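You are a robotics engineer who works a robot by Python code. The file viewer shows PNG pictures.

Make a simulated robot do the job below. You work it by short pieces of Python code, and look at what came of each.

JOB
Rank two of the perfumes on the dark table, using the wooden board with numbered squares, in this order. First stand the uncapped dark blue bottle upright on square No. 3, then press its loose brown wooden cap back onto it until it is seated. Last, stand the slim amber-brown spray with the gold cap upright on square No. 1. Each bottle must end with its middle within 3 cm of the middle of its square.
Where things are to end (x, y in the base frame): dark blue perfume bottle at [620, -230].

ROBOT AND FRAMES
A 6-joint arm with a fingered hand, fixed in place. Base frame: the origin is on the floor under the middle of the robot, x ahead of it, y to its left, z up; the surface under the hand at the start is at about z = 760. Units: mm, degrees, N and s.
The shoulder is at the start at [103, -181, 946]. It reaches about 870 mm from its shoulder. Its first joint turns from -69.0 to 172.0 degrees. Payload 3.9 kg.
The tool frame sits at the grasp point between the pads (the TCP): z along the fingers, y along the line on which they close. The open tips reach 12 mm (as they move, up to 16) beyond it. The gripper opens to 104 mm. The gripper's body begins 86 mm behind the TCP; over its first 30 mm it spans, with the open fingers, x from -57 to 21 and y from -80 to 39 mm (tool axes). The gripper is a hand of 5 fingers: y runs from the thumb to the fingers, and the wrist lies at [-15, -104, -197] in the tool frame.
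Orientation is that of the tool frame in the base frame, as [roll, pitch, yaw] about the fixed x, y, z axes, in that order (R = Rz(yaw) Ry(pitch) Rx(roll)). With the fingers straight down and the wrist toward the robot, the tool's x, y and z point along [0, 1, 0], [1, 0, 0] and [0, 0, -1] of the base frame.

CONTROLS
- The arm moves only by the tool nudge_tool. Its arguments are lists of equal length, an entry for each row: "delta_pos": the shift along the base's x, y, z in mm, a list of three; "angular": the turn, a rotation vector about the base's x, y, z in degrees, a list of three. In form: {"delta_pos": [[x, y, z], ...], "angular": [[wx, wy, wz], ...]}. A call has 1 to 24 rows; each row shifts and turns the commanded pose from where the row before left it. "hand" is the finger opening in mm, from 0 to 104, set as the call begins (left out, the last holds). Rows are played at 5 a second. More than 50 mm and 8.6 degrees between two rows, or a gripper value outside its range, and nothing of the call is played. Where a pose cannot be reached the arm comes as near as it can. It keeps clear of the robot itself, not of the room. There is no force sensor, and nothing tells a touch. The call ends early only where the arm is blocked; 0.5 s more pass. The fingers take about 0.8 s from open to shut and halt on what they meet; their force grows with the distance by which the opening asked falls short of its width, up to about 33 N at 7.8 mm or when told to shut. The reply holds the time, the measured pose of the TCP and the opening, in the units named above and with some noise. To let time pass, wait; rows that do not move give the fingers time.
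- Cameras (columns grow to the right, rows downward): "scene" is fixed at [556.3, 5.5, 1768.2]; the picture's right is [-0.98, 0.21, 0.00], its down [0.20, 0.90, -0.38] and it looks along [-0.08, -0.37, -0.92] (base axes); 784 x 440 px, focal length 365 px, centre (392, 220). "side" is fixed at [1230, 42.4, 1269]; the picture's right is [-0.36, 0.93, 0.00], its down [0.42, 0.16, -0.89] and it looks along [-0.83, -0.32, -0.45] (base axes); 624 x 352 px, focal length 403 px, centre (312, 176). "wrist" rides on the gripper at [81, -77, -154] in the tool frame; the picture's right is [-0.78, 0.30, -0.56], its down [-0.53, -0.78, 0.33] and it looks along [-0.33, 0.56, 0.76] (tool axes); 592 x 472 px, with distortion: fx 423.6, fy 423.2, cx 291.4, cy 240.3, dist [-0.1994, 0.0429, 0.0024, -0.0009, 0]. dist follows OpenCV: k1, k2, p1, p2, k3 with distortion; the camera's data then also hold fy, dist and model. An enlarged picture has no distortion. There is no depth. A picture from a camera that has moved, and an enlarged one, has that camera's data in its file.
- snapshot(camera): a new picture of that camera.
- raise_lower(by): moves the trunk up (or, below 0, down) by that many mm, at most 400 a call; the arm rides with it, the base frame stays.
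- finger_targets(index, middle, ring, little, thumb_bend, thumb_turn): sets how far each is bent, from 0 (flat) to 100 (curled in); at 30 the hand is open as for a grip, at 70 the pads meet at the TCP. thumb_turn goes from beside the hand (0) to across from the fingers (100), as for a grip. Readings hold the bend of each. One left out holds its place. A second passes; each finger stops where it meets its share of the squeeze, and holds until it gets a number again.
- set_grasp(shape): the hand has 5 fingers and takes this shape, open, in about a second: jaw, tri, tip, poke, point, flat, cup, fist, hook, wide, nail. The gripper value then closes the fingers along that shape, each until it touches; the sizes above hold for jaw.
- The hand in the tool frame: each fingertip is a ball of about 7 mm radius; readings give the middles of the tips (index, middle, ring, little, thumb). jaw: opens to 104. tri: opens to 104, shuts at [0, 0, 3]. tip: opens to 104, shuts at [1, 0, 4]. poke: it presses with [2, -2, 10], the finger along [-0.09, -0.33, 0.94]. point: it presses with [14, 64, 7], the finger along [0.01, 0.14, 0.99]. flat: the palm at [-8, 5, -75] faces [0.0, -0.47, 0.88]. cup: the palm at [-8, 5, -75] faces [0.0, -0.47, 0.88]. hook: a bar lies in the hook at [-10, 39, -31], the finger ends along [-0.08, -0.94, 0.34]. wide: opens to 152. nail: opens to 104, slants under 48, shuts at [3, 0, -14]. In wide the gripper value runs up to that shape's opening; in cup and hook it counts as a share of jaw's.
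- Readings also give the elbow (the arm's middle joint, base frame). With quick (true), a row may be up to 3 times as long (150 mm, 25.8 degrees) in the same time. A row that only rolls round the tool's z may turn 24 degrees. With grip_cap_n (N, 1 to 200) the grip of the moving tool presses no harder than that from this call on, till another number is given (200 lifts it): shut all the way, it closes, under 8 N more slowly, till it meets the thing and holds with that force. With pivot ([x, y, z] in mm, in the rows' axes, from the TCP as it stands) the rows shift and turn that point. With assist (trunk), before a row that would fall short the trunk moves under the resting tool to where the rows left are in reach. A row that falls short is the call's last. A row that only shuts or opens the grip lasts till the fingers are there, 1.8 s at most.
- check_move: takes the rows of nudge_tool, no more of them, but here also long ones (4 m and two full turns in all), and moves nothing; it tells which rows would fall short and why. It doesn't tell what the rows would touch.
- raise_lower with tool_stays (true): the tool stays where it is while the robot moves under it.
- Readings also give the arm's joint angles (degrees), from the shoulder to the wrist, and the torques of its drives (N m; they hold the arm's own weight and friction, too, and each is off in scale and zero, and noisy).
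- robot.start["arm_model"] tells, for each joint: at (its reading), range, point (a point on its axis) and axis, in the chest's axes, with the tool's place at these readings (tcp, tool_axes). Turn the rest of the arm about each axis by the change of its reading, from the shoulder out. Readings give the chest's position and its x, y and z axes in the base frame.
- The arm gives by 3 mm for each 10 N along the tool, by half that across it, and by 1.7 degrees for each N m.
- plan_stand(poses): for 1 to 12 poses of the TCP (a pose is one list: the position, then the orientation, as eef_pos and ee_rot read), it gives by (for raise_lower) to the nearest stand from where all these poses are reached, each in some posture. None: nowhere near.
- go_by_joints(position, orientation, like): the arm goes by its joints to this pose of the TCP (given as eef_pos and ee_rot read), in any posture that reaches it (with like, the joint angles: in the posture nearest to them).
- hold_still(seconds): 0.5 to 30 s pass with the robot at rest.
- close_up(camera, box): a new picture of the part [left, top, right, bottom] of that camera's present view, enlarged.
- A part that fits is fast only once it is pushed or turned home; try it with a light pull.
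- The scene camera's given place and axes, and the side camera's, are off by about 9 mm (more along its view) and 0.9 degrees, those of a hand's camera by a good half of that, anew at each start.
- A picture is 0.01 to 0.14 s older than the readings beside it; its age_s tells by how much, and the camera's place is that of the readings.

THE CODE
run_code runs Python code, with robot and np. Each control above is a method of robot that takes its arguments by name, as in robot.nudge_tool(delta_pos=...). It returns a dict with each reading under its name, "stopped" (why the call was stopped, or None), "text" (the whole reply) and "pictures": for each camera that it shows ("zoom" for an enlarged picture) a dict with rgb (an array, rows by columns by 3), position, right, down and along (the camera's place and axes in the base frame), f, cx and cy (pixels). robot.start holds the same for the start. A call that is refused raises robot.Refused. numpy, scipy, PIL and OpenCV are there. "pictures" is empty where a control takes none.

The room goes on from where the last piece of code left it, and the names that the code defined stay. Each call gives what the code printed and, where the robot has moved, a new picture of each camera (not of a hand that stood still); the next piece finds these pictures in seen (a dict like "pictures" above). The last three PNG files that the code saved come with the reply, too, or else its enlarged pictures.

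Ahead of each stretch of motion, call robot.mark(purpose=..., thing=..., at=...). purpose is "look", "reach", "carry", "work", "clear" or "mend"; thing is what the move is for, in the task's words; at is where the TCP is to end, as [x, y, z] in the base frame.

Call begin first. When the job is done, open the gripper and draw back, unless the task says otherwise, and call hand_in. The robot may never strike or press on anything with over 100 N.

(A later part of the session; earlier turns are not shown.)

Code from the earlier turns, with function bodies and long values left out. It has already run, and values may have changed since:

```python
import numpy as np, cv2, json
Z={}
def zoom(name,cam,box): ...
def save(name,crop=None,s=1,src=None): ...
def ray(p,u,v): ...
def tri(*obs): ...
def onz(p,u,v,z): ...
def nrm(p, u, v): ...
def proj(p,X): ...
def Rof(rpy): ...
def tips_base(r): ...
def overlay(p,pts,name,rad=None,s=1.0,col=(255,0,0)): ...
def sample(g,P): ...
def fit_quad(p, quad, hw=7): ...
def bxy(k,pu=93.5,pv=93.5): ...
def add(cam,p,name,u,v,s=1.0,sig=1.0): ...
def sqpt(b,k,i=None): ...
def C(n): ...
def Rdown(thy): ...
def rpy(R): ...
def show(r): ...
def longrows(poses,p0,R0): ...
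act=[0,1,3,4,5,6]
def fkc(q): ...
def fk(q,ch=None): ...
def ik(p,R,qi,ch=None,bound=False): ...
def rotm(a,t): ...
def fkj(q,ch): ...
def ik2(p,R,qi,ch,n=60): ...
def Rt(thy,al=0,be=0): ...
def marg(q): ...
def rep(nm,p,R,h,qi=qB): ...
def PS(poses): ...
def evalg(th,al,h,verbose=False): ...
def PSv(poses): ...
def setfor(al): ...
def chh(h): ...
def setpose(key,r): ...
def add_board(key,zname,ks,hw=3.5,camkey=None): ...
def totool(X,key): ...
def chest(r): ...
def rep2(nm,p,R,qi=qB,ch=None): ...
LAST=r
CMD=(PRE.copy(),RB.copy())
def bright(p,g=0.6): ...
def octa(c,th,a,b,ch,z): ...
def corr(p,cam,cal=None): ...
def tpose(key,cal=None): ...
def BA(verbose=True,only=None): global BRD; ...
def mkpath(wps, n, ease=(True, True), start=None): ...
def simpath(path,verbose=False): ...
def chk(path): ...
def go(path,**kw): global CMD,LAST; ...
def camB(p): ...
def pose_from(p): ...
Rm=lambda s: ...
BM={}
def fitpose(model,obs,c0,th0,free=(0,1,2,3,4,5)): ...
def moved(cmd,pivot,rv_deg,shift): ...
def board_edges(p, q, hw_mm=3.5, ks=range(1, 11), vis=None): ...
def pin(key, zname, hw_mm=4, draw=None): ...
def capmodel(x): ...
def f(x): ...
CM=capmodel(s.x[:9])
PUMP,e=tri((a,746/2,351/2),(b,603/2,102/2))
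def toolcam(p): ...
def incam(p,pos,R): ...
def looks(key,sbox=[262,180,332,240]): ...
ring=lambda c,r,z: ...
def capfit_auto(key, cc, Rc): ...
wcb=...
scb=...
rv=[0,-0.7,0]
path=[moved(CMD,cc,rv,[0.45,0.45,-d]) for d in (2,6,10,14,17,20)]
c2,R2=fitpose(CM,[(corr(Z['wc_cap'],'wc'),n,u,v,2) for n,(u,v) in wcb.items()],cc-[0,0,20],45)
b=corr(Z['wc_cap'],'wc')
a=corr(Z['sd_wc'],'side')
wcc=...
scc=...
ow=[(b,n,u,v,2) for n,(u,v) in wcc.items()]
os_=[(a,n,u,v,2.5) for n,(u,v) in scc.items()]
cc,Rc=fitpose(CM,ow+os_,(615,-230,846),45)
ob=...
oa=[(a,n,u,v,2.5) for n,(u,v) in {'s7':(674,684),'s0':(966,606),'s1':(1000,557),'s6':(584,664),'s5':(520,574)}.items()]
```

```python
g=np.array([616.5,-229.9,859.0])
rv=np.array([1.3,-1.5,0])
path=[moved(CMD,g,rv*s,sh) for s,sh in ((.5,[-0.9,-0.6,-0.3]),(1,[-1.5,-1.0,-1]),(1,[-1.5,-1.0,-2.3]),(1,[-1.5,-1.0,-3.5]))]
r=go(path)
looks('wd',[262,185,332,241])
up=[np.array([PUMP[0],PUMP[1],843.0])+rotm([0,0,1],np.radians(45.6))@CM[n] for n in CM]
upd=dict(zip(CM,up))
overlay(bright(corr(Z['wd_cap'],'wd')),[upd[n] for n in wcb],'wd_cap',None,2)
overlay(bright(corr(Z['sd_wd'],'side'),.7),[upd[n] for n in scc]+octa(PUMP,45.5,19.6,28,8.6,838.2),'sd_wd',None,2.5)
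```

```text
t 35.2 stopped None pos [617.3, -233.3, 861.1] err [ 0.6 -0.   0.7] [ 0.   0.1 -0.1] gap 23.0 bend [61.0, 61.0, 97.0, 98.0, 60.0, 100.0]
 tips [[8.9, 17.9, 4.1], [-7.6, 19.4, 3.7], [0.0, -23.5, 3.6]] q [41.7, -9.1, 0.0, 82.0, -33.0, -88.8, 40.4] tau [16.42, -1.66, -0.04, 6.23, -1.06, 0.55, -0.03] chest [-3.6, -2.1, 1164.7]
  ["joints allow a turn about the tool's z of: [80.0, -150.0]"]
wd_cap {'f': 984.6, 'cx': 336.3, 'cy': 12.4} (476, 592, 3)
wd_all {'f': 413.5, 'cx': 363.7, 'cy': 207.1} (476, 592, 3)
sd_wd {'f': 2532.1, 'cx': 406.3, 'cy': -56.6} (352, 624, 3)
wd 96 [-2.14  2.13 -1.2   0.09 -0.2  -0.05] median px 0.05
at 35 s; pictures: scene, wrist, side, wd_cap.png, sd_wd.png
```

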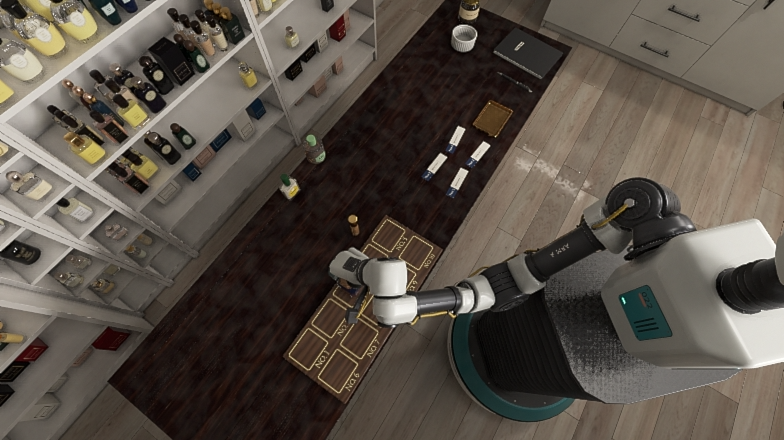

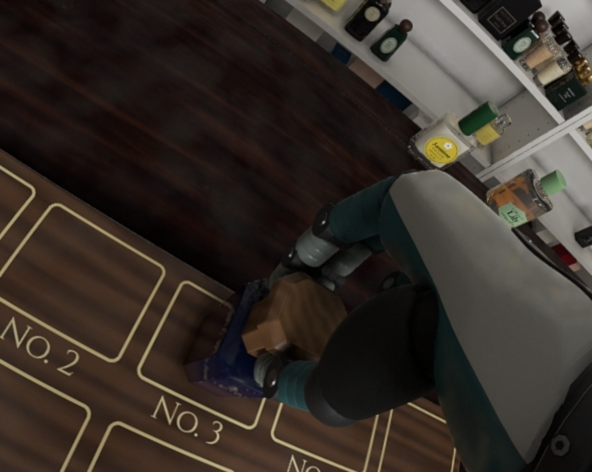

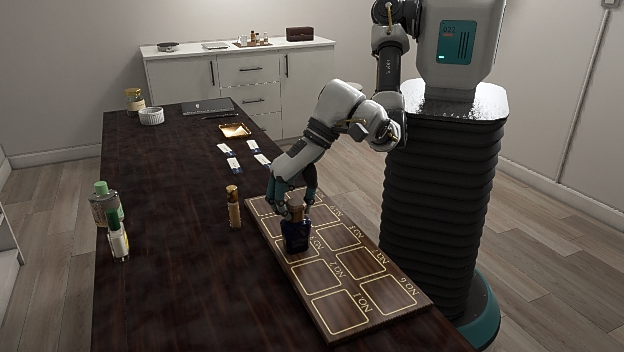

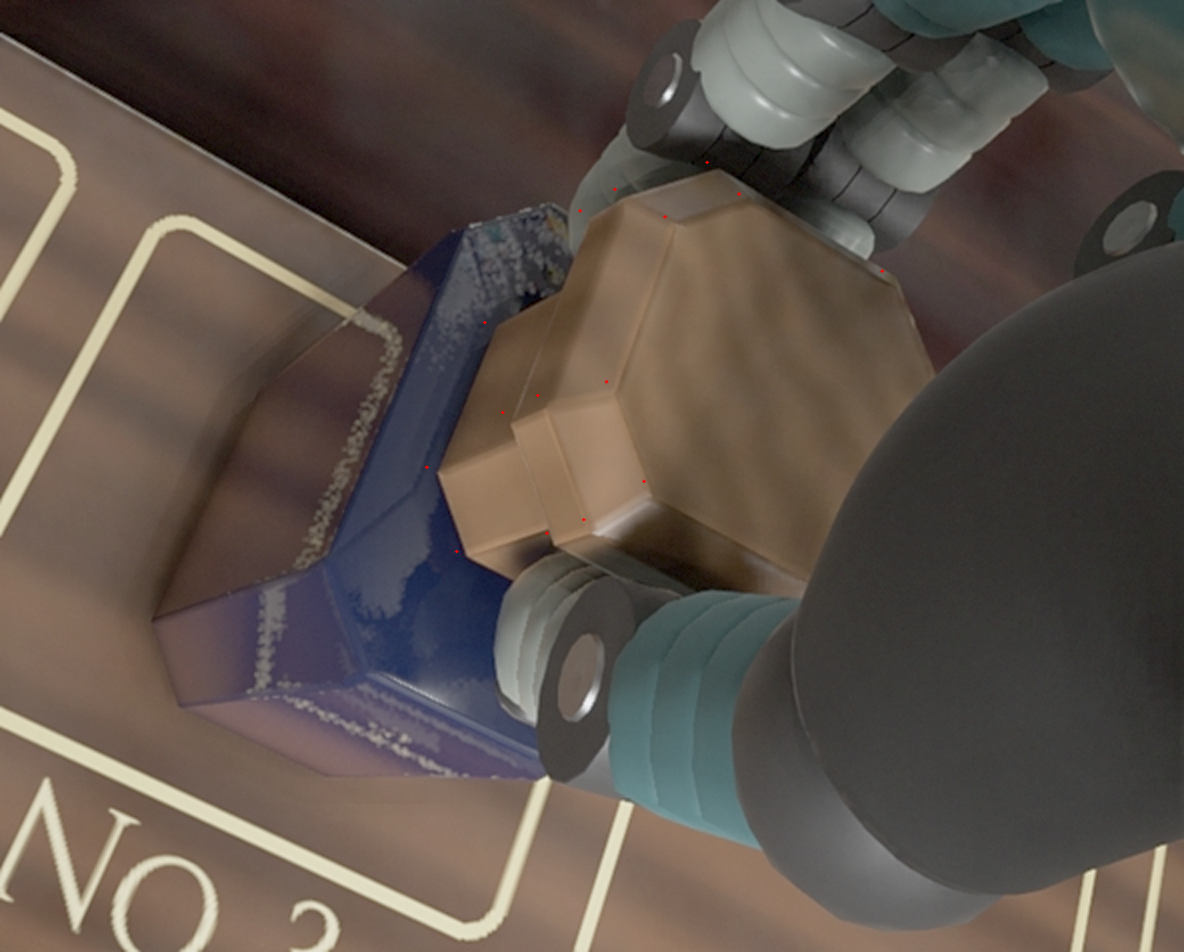

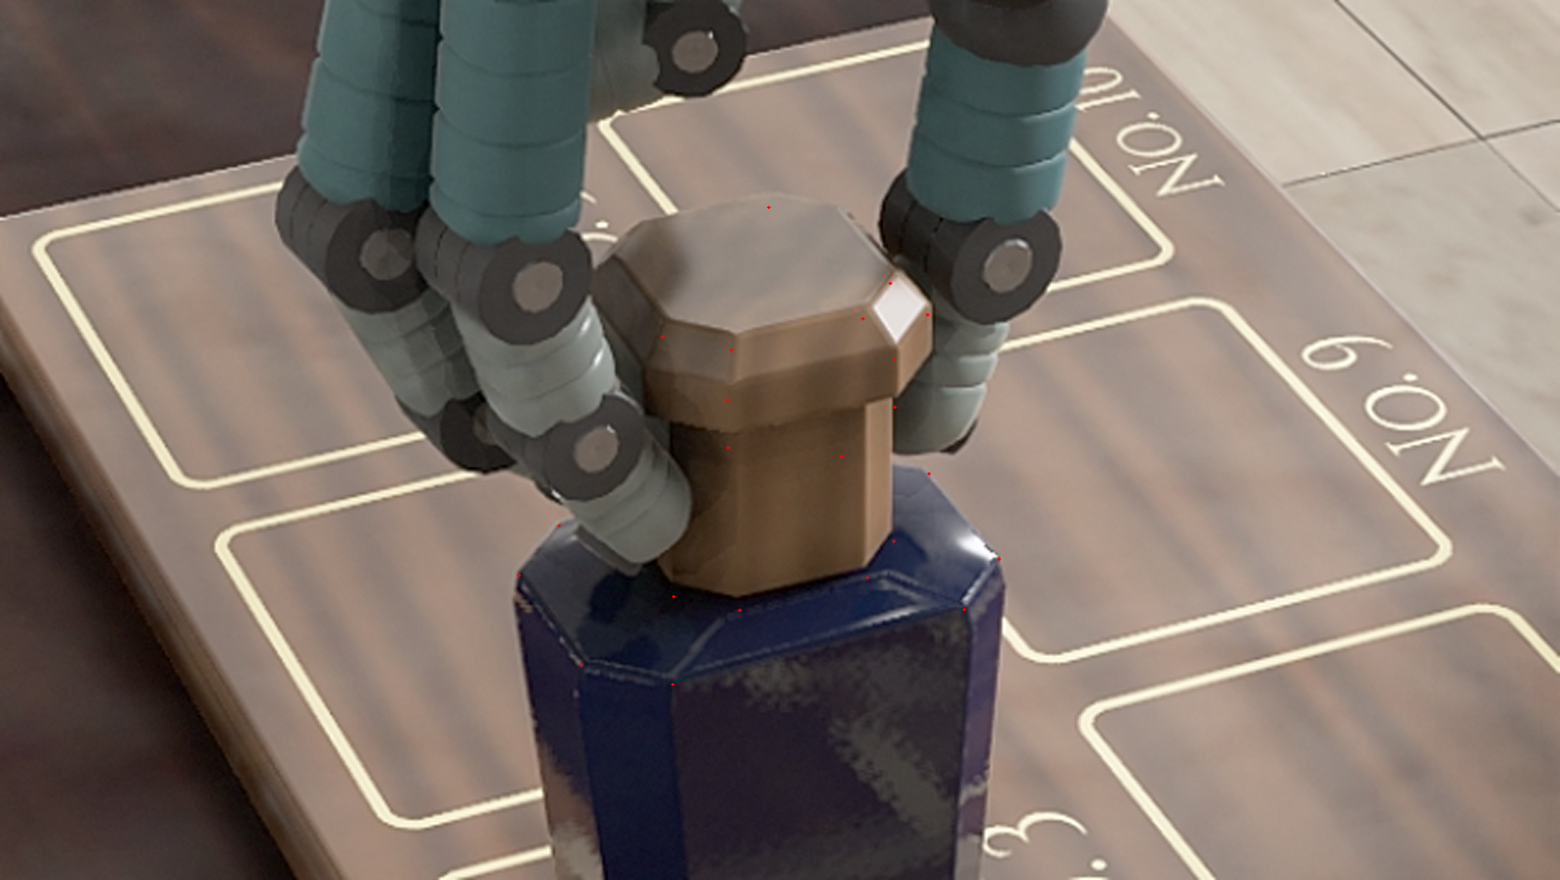

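```python
b=corr(Z['wd_cap'],'wd');a=corr(Z['sd_wd'],'side')
wcd={'t7':(677,224),'t0':(615,390),'t1':(651,495),'t6':(750,200),'m7':(622,199),'m0':(546,408),'m1':(592,535),'m5':(895,279),'m6':(717,169),'l7':(589,221),'l0':(512,424),'l1':(555,547),'b7':(497,327),'b0':(438,473),'b1':(468,556)}
scd={'t7':(737,334),'t0':(871,304),'t1':(897,270),'t6':(667,322),'t3':(773,192),'m7':(733,384),'m0':(897,346),'m1':(931,302),'l7':(733,432),'l0':(897,394),'b7':(738,597),'b0':(865,566),'b1':(892,529),'b6':(672,583)}
ow=[(b,n,u,v,2) for n,(u,v) in wcd.items()];os_=[(a,n,u,v,2.5) for n,(u,v) in scd.items()]
cc,Rc=fitpose(CM,ow+os_,(615,-230,846),45);fitpose(CM,ow,(615,-230,846),45)
print('axis at grip height',cc+Rc@[0,0,12.5],'top',cc+Rc@[0,0,37.3])
print('in tool',fitpose(CM,[(incam(Z['wd_cap'],np.zeros(3),Rt(-45)),n,u,v,2) for n,(u,v) in wcd.items()],(0,0,-17),45)[0])
# height of the flat top of the bottle's shoulder, from the earlier pictures
a7=corr(Z['sd_blue7'],'side')
for uv in [(605,240),(557,218),(654,215)]:
    print(uv,[onz(a7,uv[0]/2,uv[1]/2,z).round(1) for z in (842,843,844)])
zoom('sd_wd2','side',[280,205,316,228]);save('sd_wd2',s=2,src=bright(Z['sd_wd2'],.55)['rgb'])
```

```text
c [ 614.49 -231.    844.34] axis [-0.01    0.0198  0.9998] tilt 1.27 yaw 45.9 rms mm 0.15
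c [ 614.41 -231.01  844.24] axis [-0.0077  0.0201  0.9998] tilt 1.23 yaw 45.8 rms mm 0.14
axis at grip height [ 614.36539162 -230.75303408  856.83506296] top [ 614.11847002 -230.26228847  881.6289775 ]
c [ -1.61   0.65 -15.11] axis [0.0334 0.0408 0.9986] tilt 3.02 yaw 45.1 rms mm 0.14
in tool [ -1.60879411   0.65230207 -15.11163016]
(605, 240) [array([ 620.9, -228.4,  842. ]), array([ 622.3, -227.8,  843. ]), array([ 623.7, -227.1,  844. ])]
(557, 218) [array([ 617.8, -237.9,  842. ]), array([ 619.2, -237.2,  843. ]), array([ 620.6, -236.6,  844. ])]
(654, 215) [array([ 611.7, -224. ,  842. ]), array([ 613.1, -223.4,  843. ]), array([ 614.5, -222.8,  844. ])]
sd_wd2 {'f': 6165.1, 'cx': 526.3, 'cy': -443.8} (352, 624, 3)
at 35 s; pictures: sd_wd2.png
```

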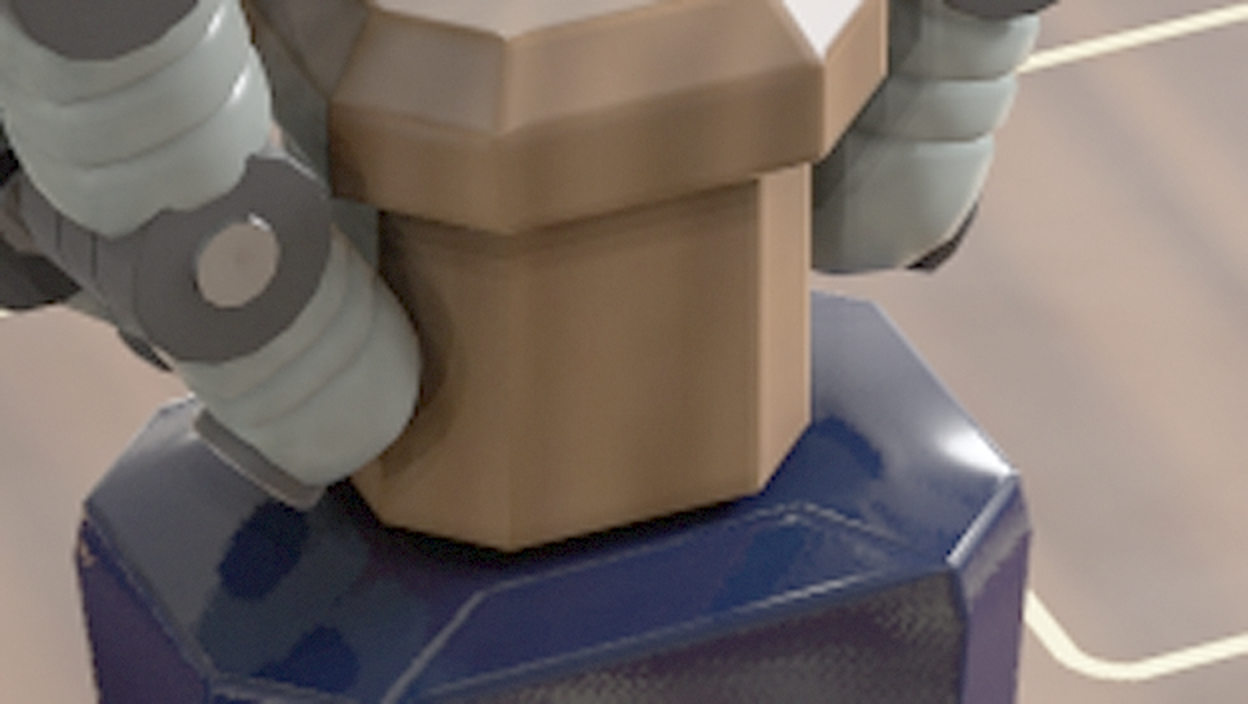

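```python
tau0=np.array(LAST['joint torques'])
p,R=CMD
path=[(p+[0.5,0.2,0],R),(p+[0.7,0.2,-1.5],R),(p+[0.7,0.2,-3.5],R),(p+[0.7,0.2,-5.5],R),(p+[0.7,0.2,-7],R),(p+[0.7,0.2,-7],R)]
r=go(path,hand=17,grip_cap_n=28)
def force(tau0):
    _,_,_,J=fkj(np.array(LAST['joint angles']),chest(LAST));dt=(np.array(LAST['joint torques'])-tau0)[act]
    return np.linalg.lstsq(J[:3].T/1000,dt,rcond=None)[0].round(1)
print('force by the hand',force(tau0))
looks('we',[262,185,332,241])
overlay(bright(corr(Z['we_cap'],'we')),[upd[n] for n in wcb],'we_cap',None,2)
overlay(bright(corr(Z['sd_we'],'side'),.7),[upd[n] for n in scc]+octa(PUMP,45.5,19.6,28,8.6,838.2),'sd_we',None,2.5)
zoom('sd_we2','side',[280,205,316,228]);save('sd_we2',s=2,src=bright(Z['sd_we2'],.55)['rgb'])
```

```text
t 37.1 stopped None pos [617.2, -234.2, 857.5] err [-0.2 -1.1  4.1] [-0.2  -0.26 -0.12] gap 21.3 bend [62.0, 62.0, 100.0, 100.0, 60.0, 100.0]
 tips [[9.2, 17.2, 4.2], [-9.1, 17.8, 4.2], [0.1, -20.2, 3.2]] q [41.6, -9.1, 0.0, 81.4, -33.0, -88.1, 40.9] tau [14.18, -1.5, -0.02, 4.13, -0.47, 0.24, -0.05] chest [-2.8, -2.5, 1165.6]
  ["joints allow a turn about the tool's z of: [80.0, -140.0]"]
force by the hand [ 2.5 -0.8 -5.5]
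we_cap {'f': 984.6, 'cx': 336.3, 'cy': 12.4} (476, 592, 3)
we_all {'f': 413.5, 'cx': 363.7, 'cy': 207.1} (476, 592, 3)
sd_we {'f': 2532.1, 'cx': 406.3, 'cy': -56.6} (352, 624, 3)
we 94 [-2.57  1.81 -1.48  0.11 -0.14 -0.04] median px 0.05
sd_we2 {'f': 6165.1, 'cx': 526.3, 'cy': -443.8} (352, 624, 3)
at 37 s; pictures: scene, wrist, side, we_cap.png, sd_we.png, sd_we2.png
```

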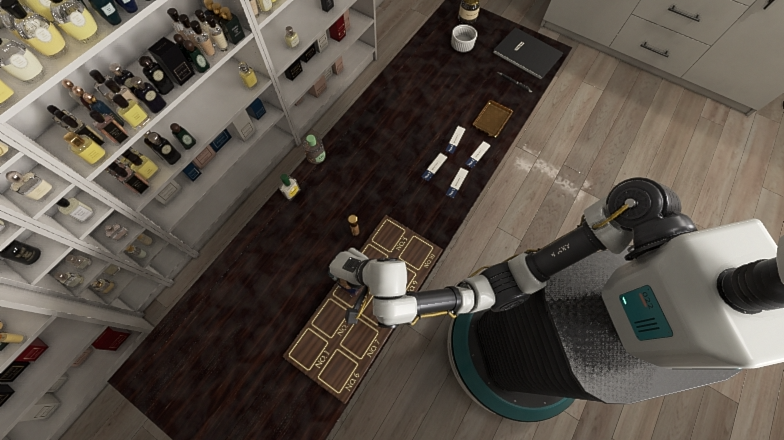

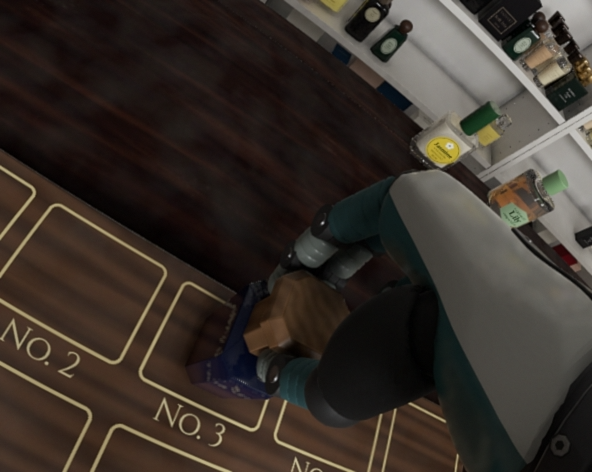

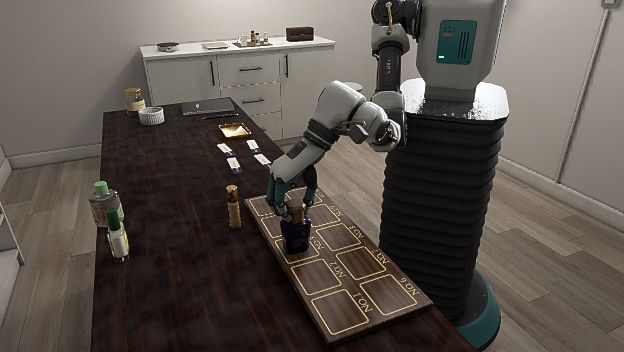

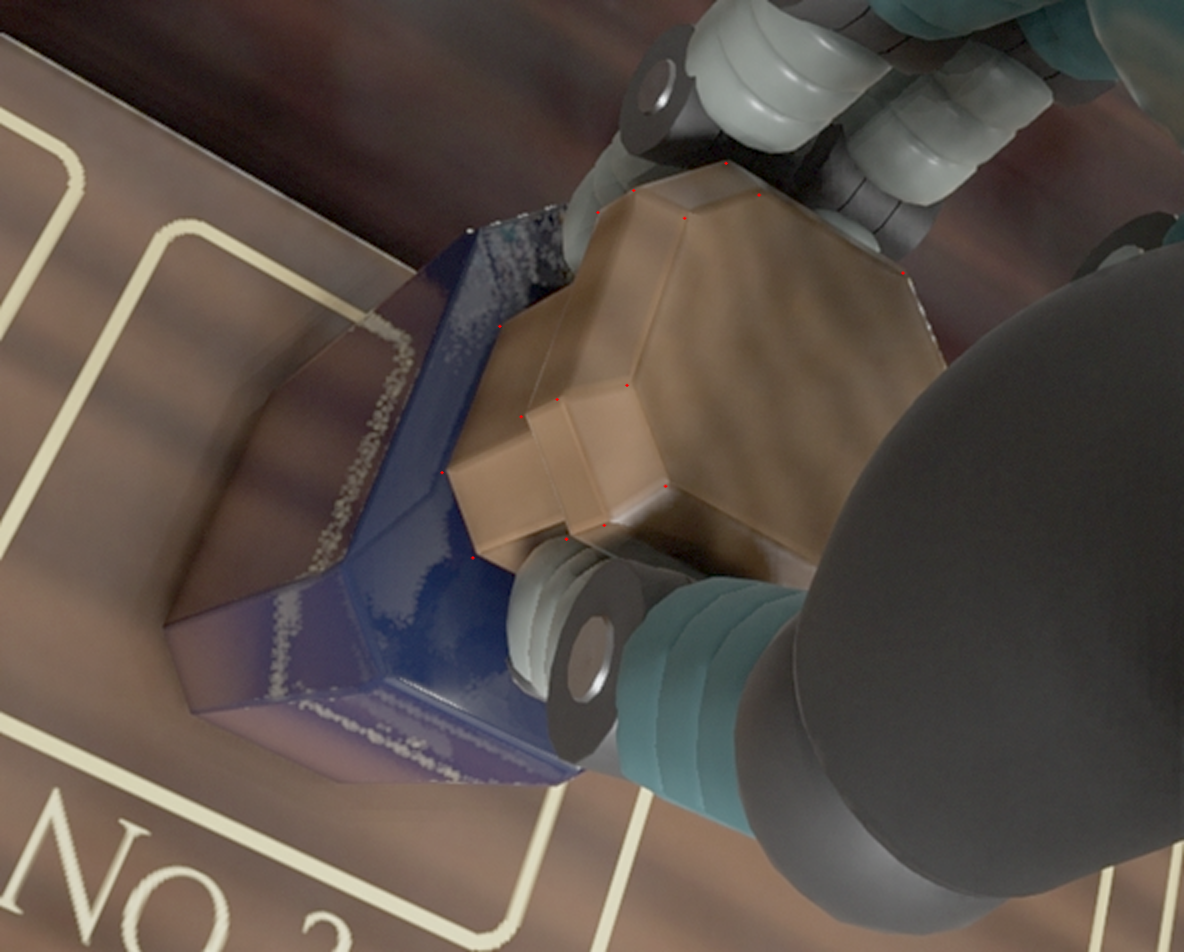

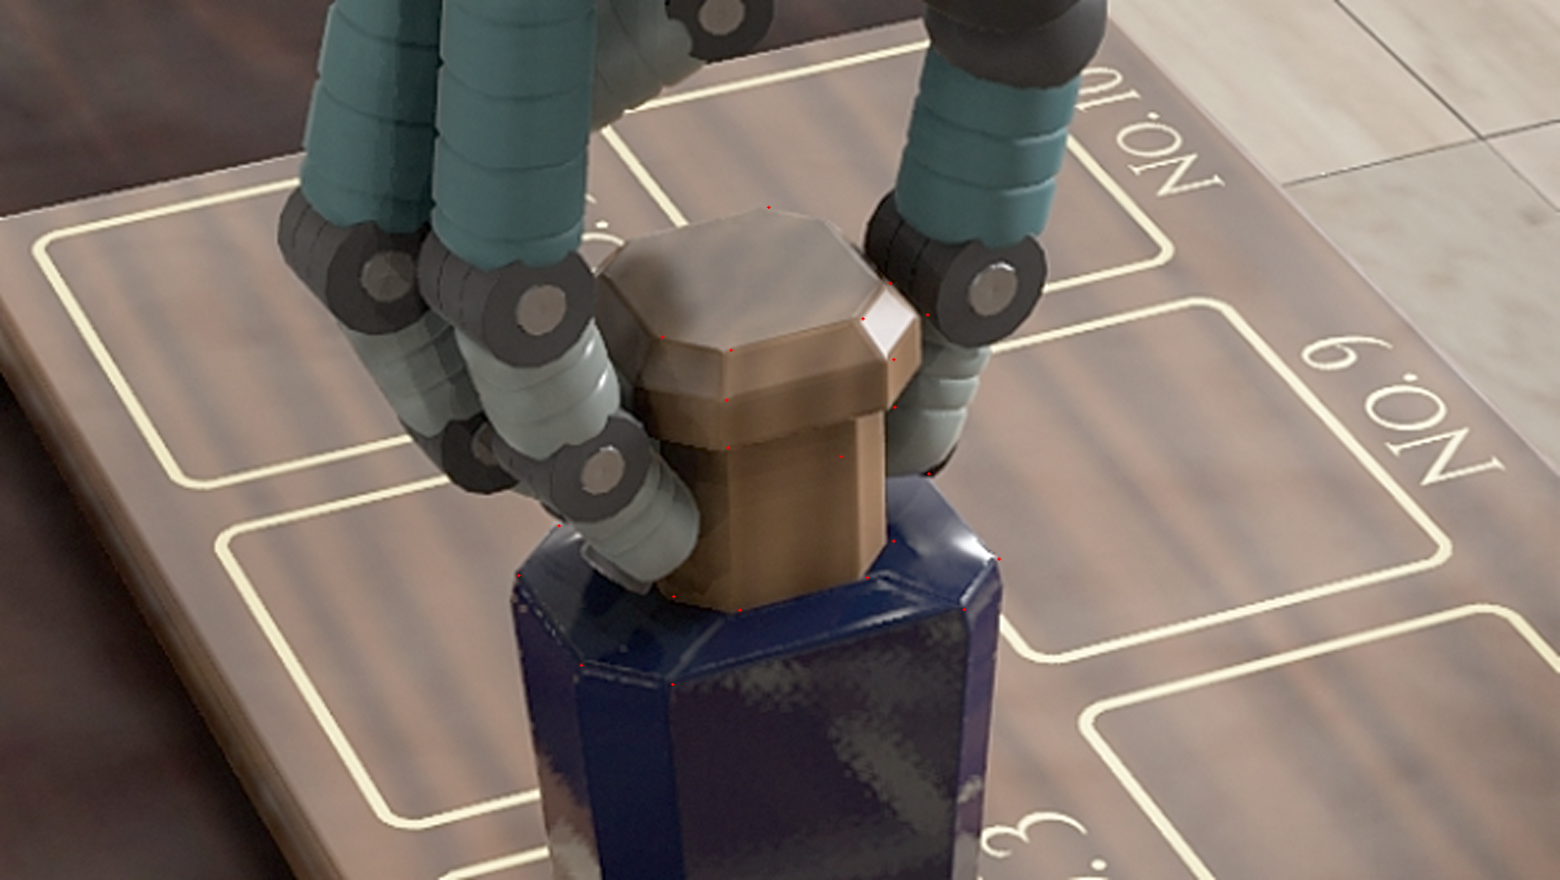

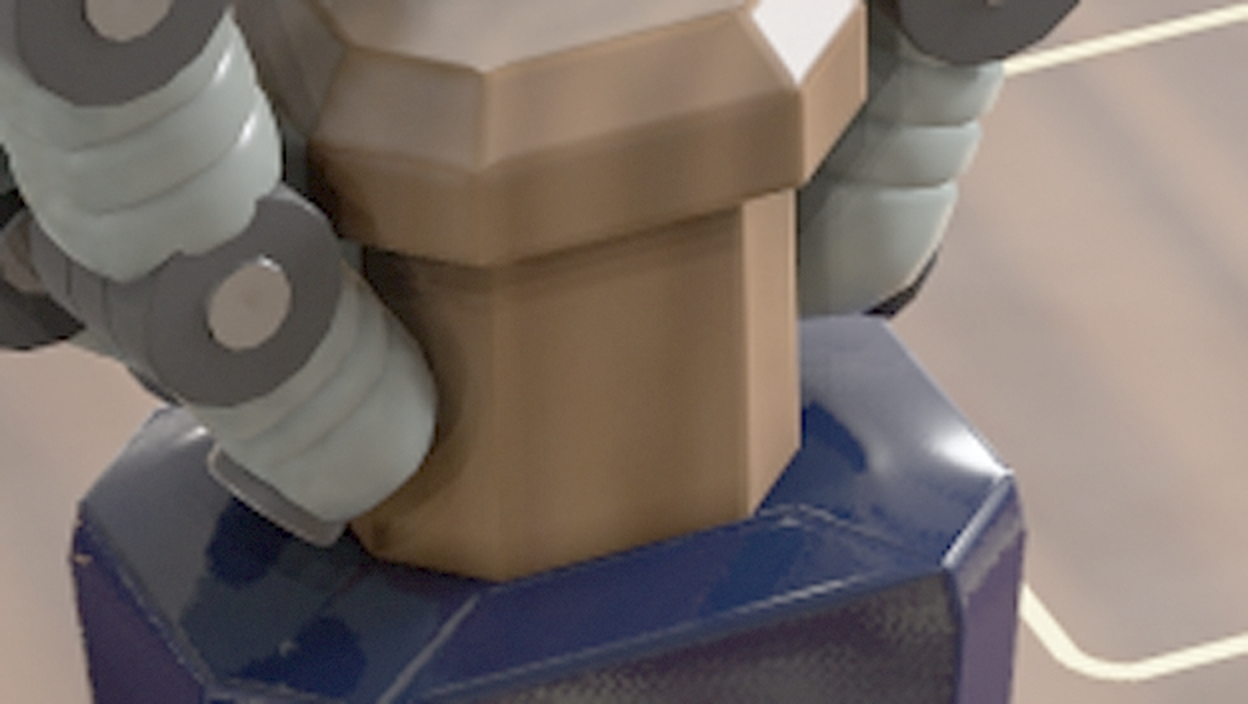

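```python
robot.mark(purpose='work',thing='try the cap with a light pull',at=[617,-233,863])
p,R=CMD
r=go([(p+[0,0,3],R),(p+[0,0,6.5],R),(p+[0,0,9.5],R)])
print('force by the hand',force(tau0))
looks('wf',[252,190,342,258])
bpts=octa(PUMP,45.5,19.6,28,8.6,838.2)+[X for i,X in enumerate(octa(PUMP,45.5,16.9,24,7.4,773)) if i in(0,1,6,7)]
overlay(bright(corr(Z['wf_cap'],'wf')),[upd[n] for n in wcb]+bpts,'wf_cap',None,2)
overlay(bright(corr(Z['sd_wf'],'side'),.7),[upd[n] for n in scc]+bpts,'sd_wf',None,2.5)
zoom('sd_wf2','side',[280,205,316,228]);save('sd_wf2',s=2,src=bright(Z['sd_wf2'],.55)['rgb'])
```

```text
t 38.2 stopped None pos [616.8, -233.5, 863.5] err [-0.6 -0.4  0.6] [-0.07  0.03 -0.01] gap 20.3 bend [62.0, 62.0, 100.0, 100.0, 60.0, 100.0]
 tips [[9.2, 17.2, 4.2], [-9.1, 17.8, 4.2], [0.1, -20.8, 2.3]] q [42.0, -9.1, 0.0, 82.0, -32.9, -89.1, 40.3] tau [17.45, -0.76, -0.05, 5.97, -1.0, 0.57, 0.0] chest [-2.4, -1.9, 1166.0]
  ["joints allow a turn about the tool's z of: [80.0, -150.0]"]
force by the hand [ 2.5 -1.5 -0.1]
wf_cap {'f': 984.6, 'cx': 336.3, 'cy': 12.4} (476, 592, 3)
wf_all {'f': 413.5, 'cx': 363.7, 'cy': 207.1} (476, 592, 3)
sd_wf {'f': 2085.2, 'cx': 389.6, 'cy': -72.5} (352, 624, 3)
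wf 96 [-1.69  1.61 -1.65  0.09 -0.3  -0.09] median px 0.05
sd_wf2 {'f': 6165.1, 'cx': 526.3, 'cy': -443.8} (352, 624, 3)
at 38 s; pictures: scene, wrist, side, wf_cap.png, sd_wf.png, sd_wf2.png
```

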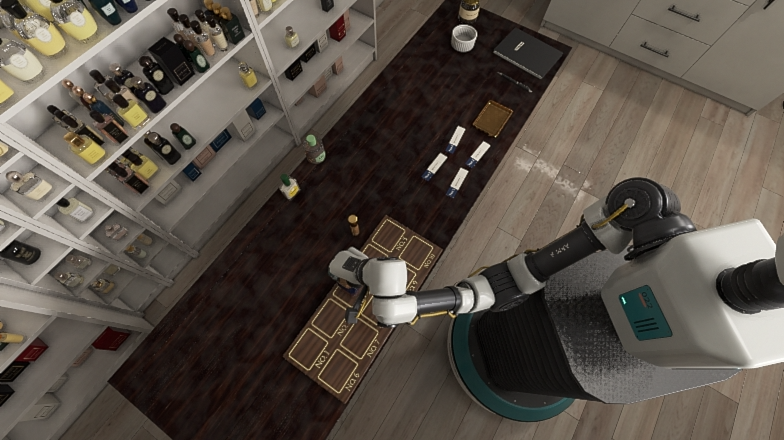

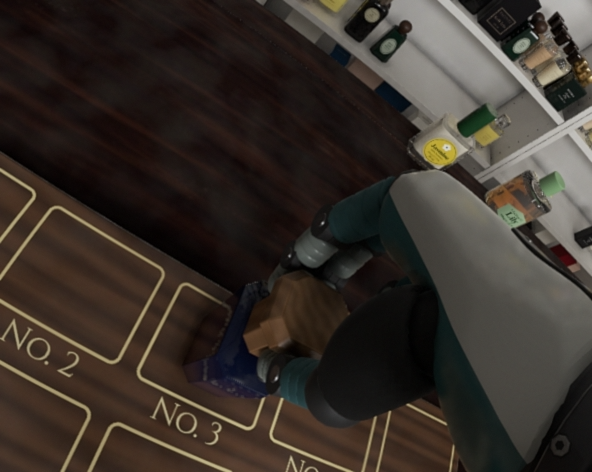

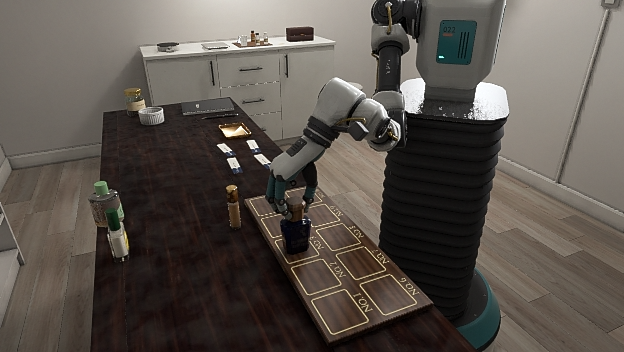

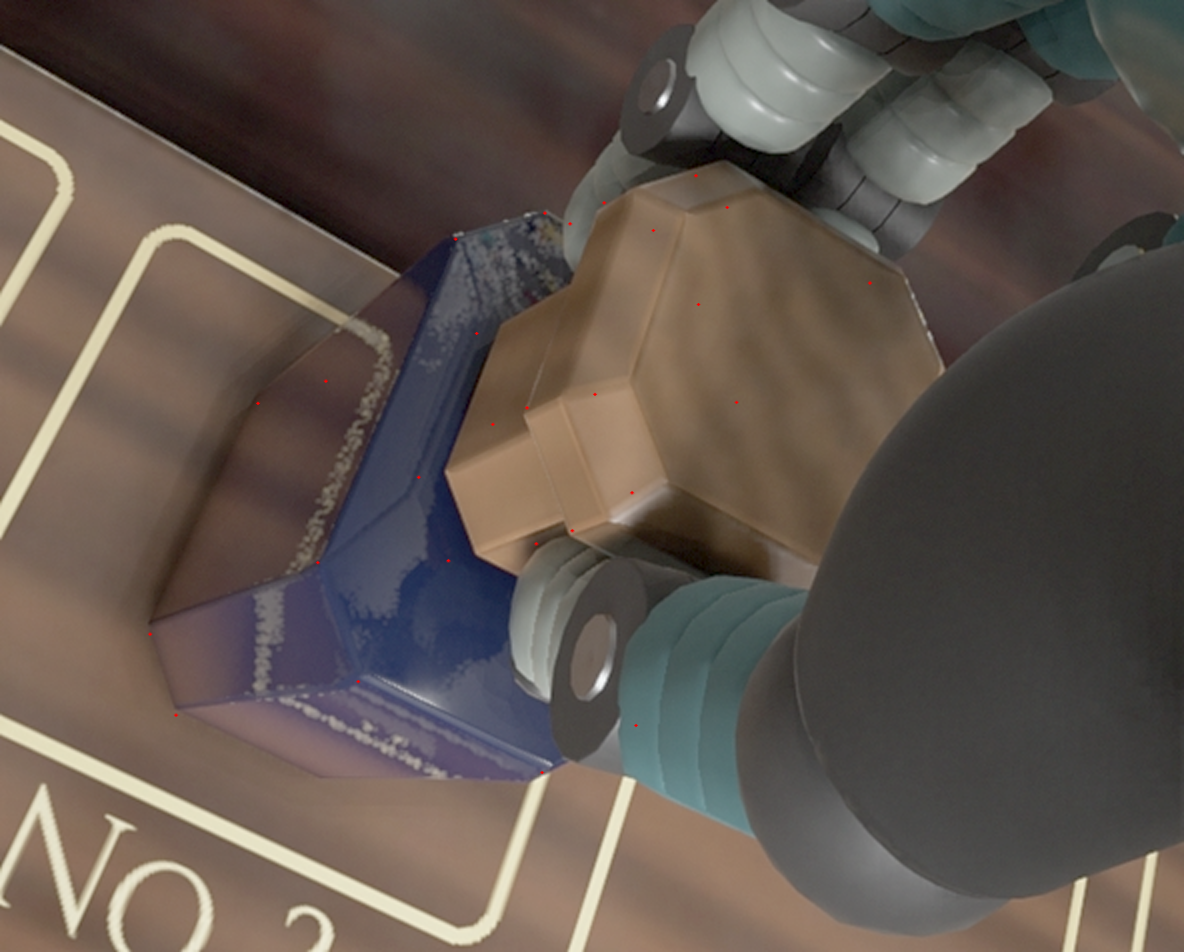

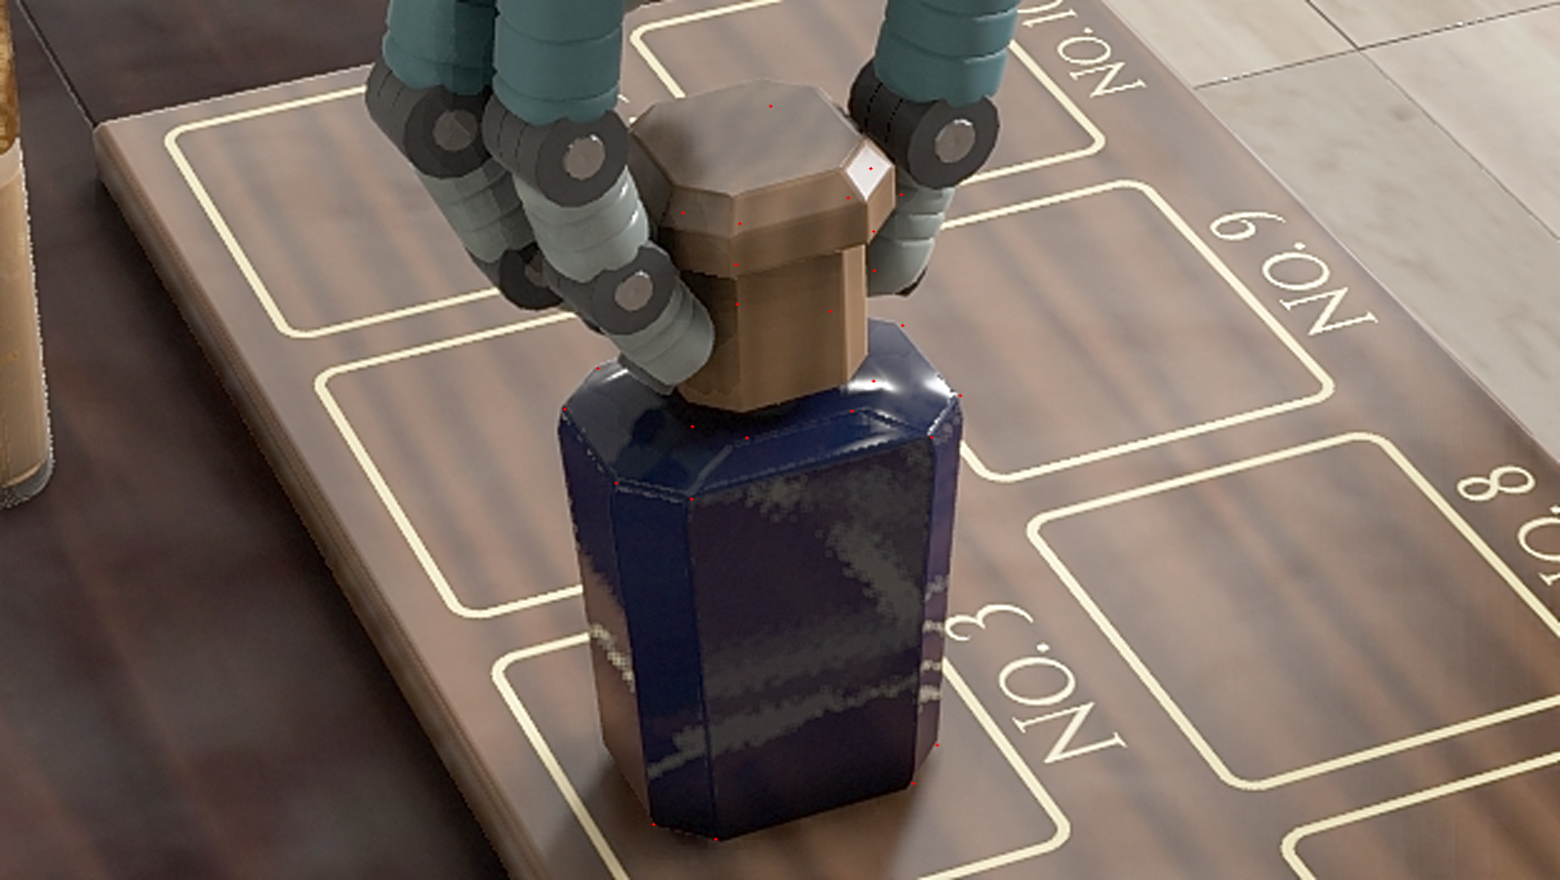

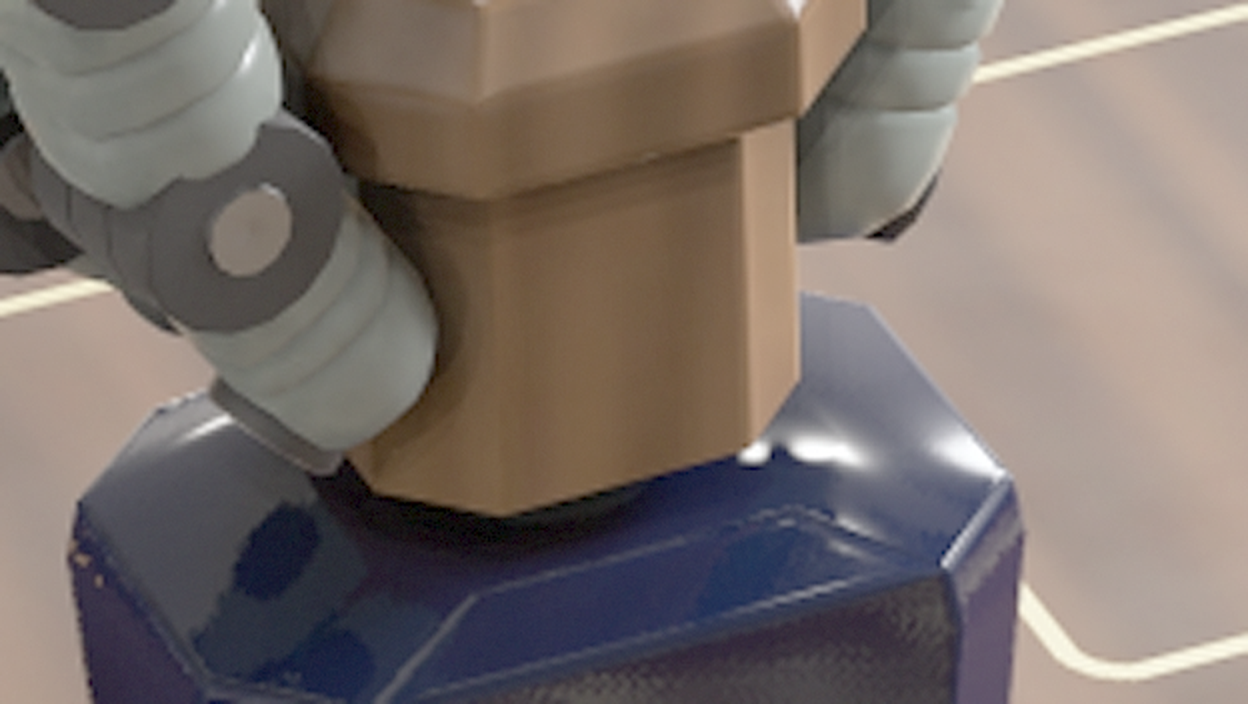

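```python
robot.mark(purpose='work',thing='press the brown wooden cap onto the dark blue bottle',at=[617,-233,857])
p,R=CMD;print(p)
path=[(p+[0.1,0.1,-2],R),(p+[0.2,0.3,-4.5],R),(p+[0.3,0.6,-7],R),(p+[0.3,0.9,-10],R),(p+[0.3,1.2,-13],R),(p+[0.3,1.4,-15.5],R),(p+[0.3,1.4,-15.5],R)]
r=go(path,hand=14,grip_cap_n=33)
print('force by the hand',force(tau0))
looks('wg',[252,190,342,258])
overlay(bright(corr(Z['wg_cap'],'wg')),[upd[n] for n in wcb]+bpts,'wg_cap',None,2)
overlay(bright(corr(Z['sd_wg'],'side'),.7),[upd[n] for n in scc]+bpts,'sd_wg',None,2.5)
zoom('sd_wg2','side',[280,205,316,228]);save('sd_wg2',s=2,src=bright(Z['sd_wg2'],.55)['rgb'])
```

```text
[ 617.40851281 -233.06196161  862.93111555]
t 39.9 stopped None pos [619.9, -232.7, 857.1] err [ 2.2 -1.   9.7] [-0.27 -0.75 -0.24] gap 19.3 bend [63.0, 62.0, 100.0, 100.0, 62.0, 100.0]
 tips [[10.3, 16.0, 3.9], [-8.3, 17.2, 3.6], [-1.2, -19.2, 4.0]] q [41.4, -9.2, 0.0, 81.1, -33.3, -87.3, 41.4] tau [7.38, -2.2, -0.12, 0.64, 0.86, -0.83, -0.15] chest [-5.2, -2.0, 1164.3]
  ["joints allow a turn about the tool's z of: [80.0, -140.0]"]
force by the hand [  1.3  -0.2 -16.2]
wg_cap {'f': 984.6, 'cx': 336.3, 'cy': 12.4} (476, 592, 3)
wg_all {'f': 413.5, 'cx': 363.7, 'cy': 207.1} (476, 592, 3)
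sd_wg {'f': 2085.2, 'cx': 389.6, 'cy': -72.5} (352, 624, 3)
wg 93 [-2.54  1.91 -2.43  0.11 -0.25 -0.02] median px 0.06
sd_wg2 {'f': 6165.1, 'cx': 526.3, 'cy': -443.8} (352, 624, 3)
at 40 s; pictures: scene, wrist, side, wg_cap.png, sd_wg.png, sd_wg2.png
```

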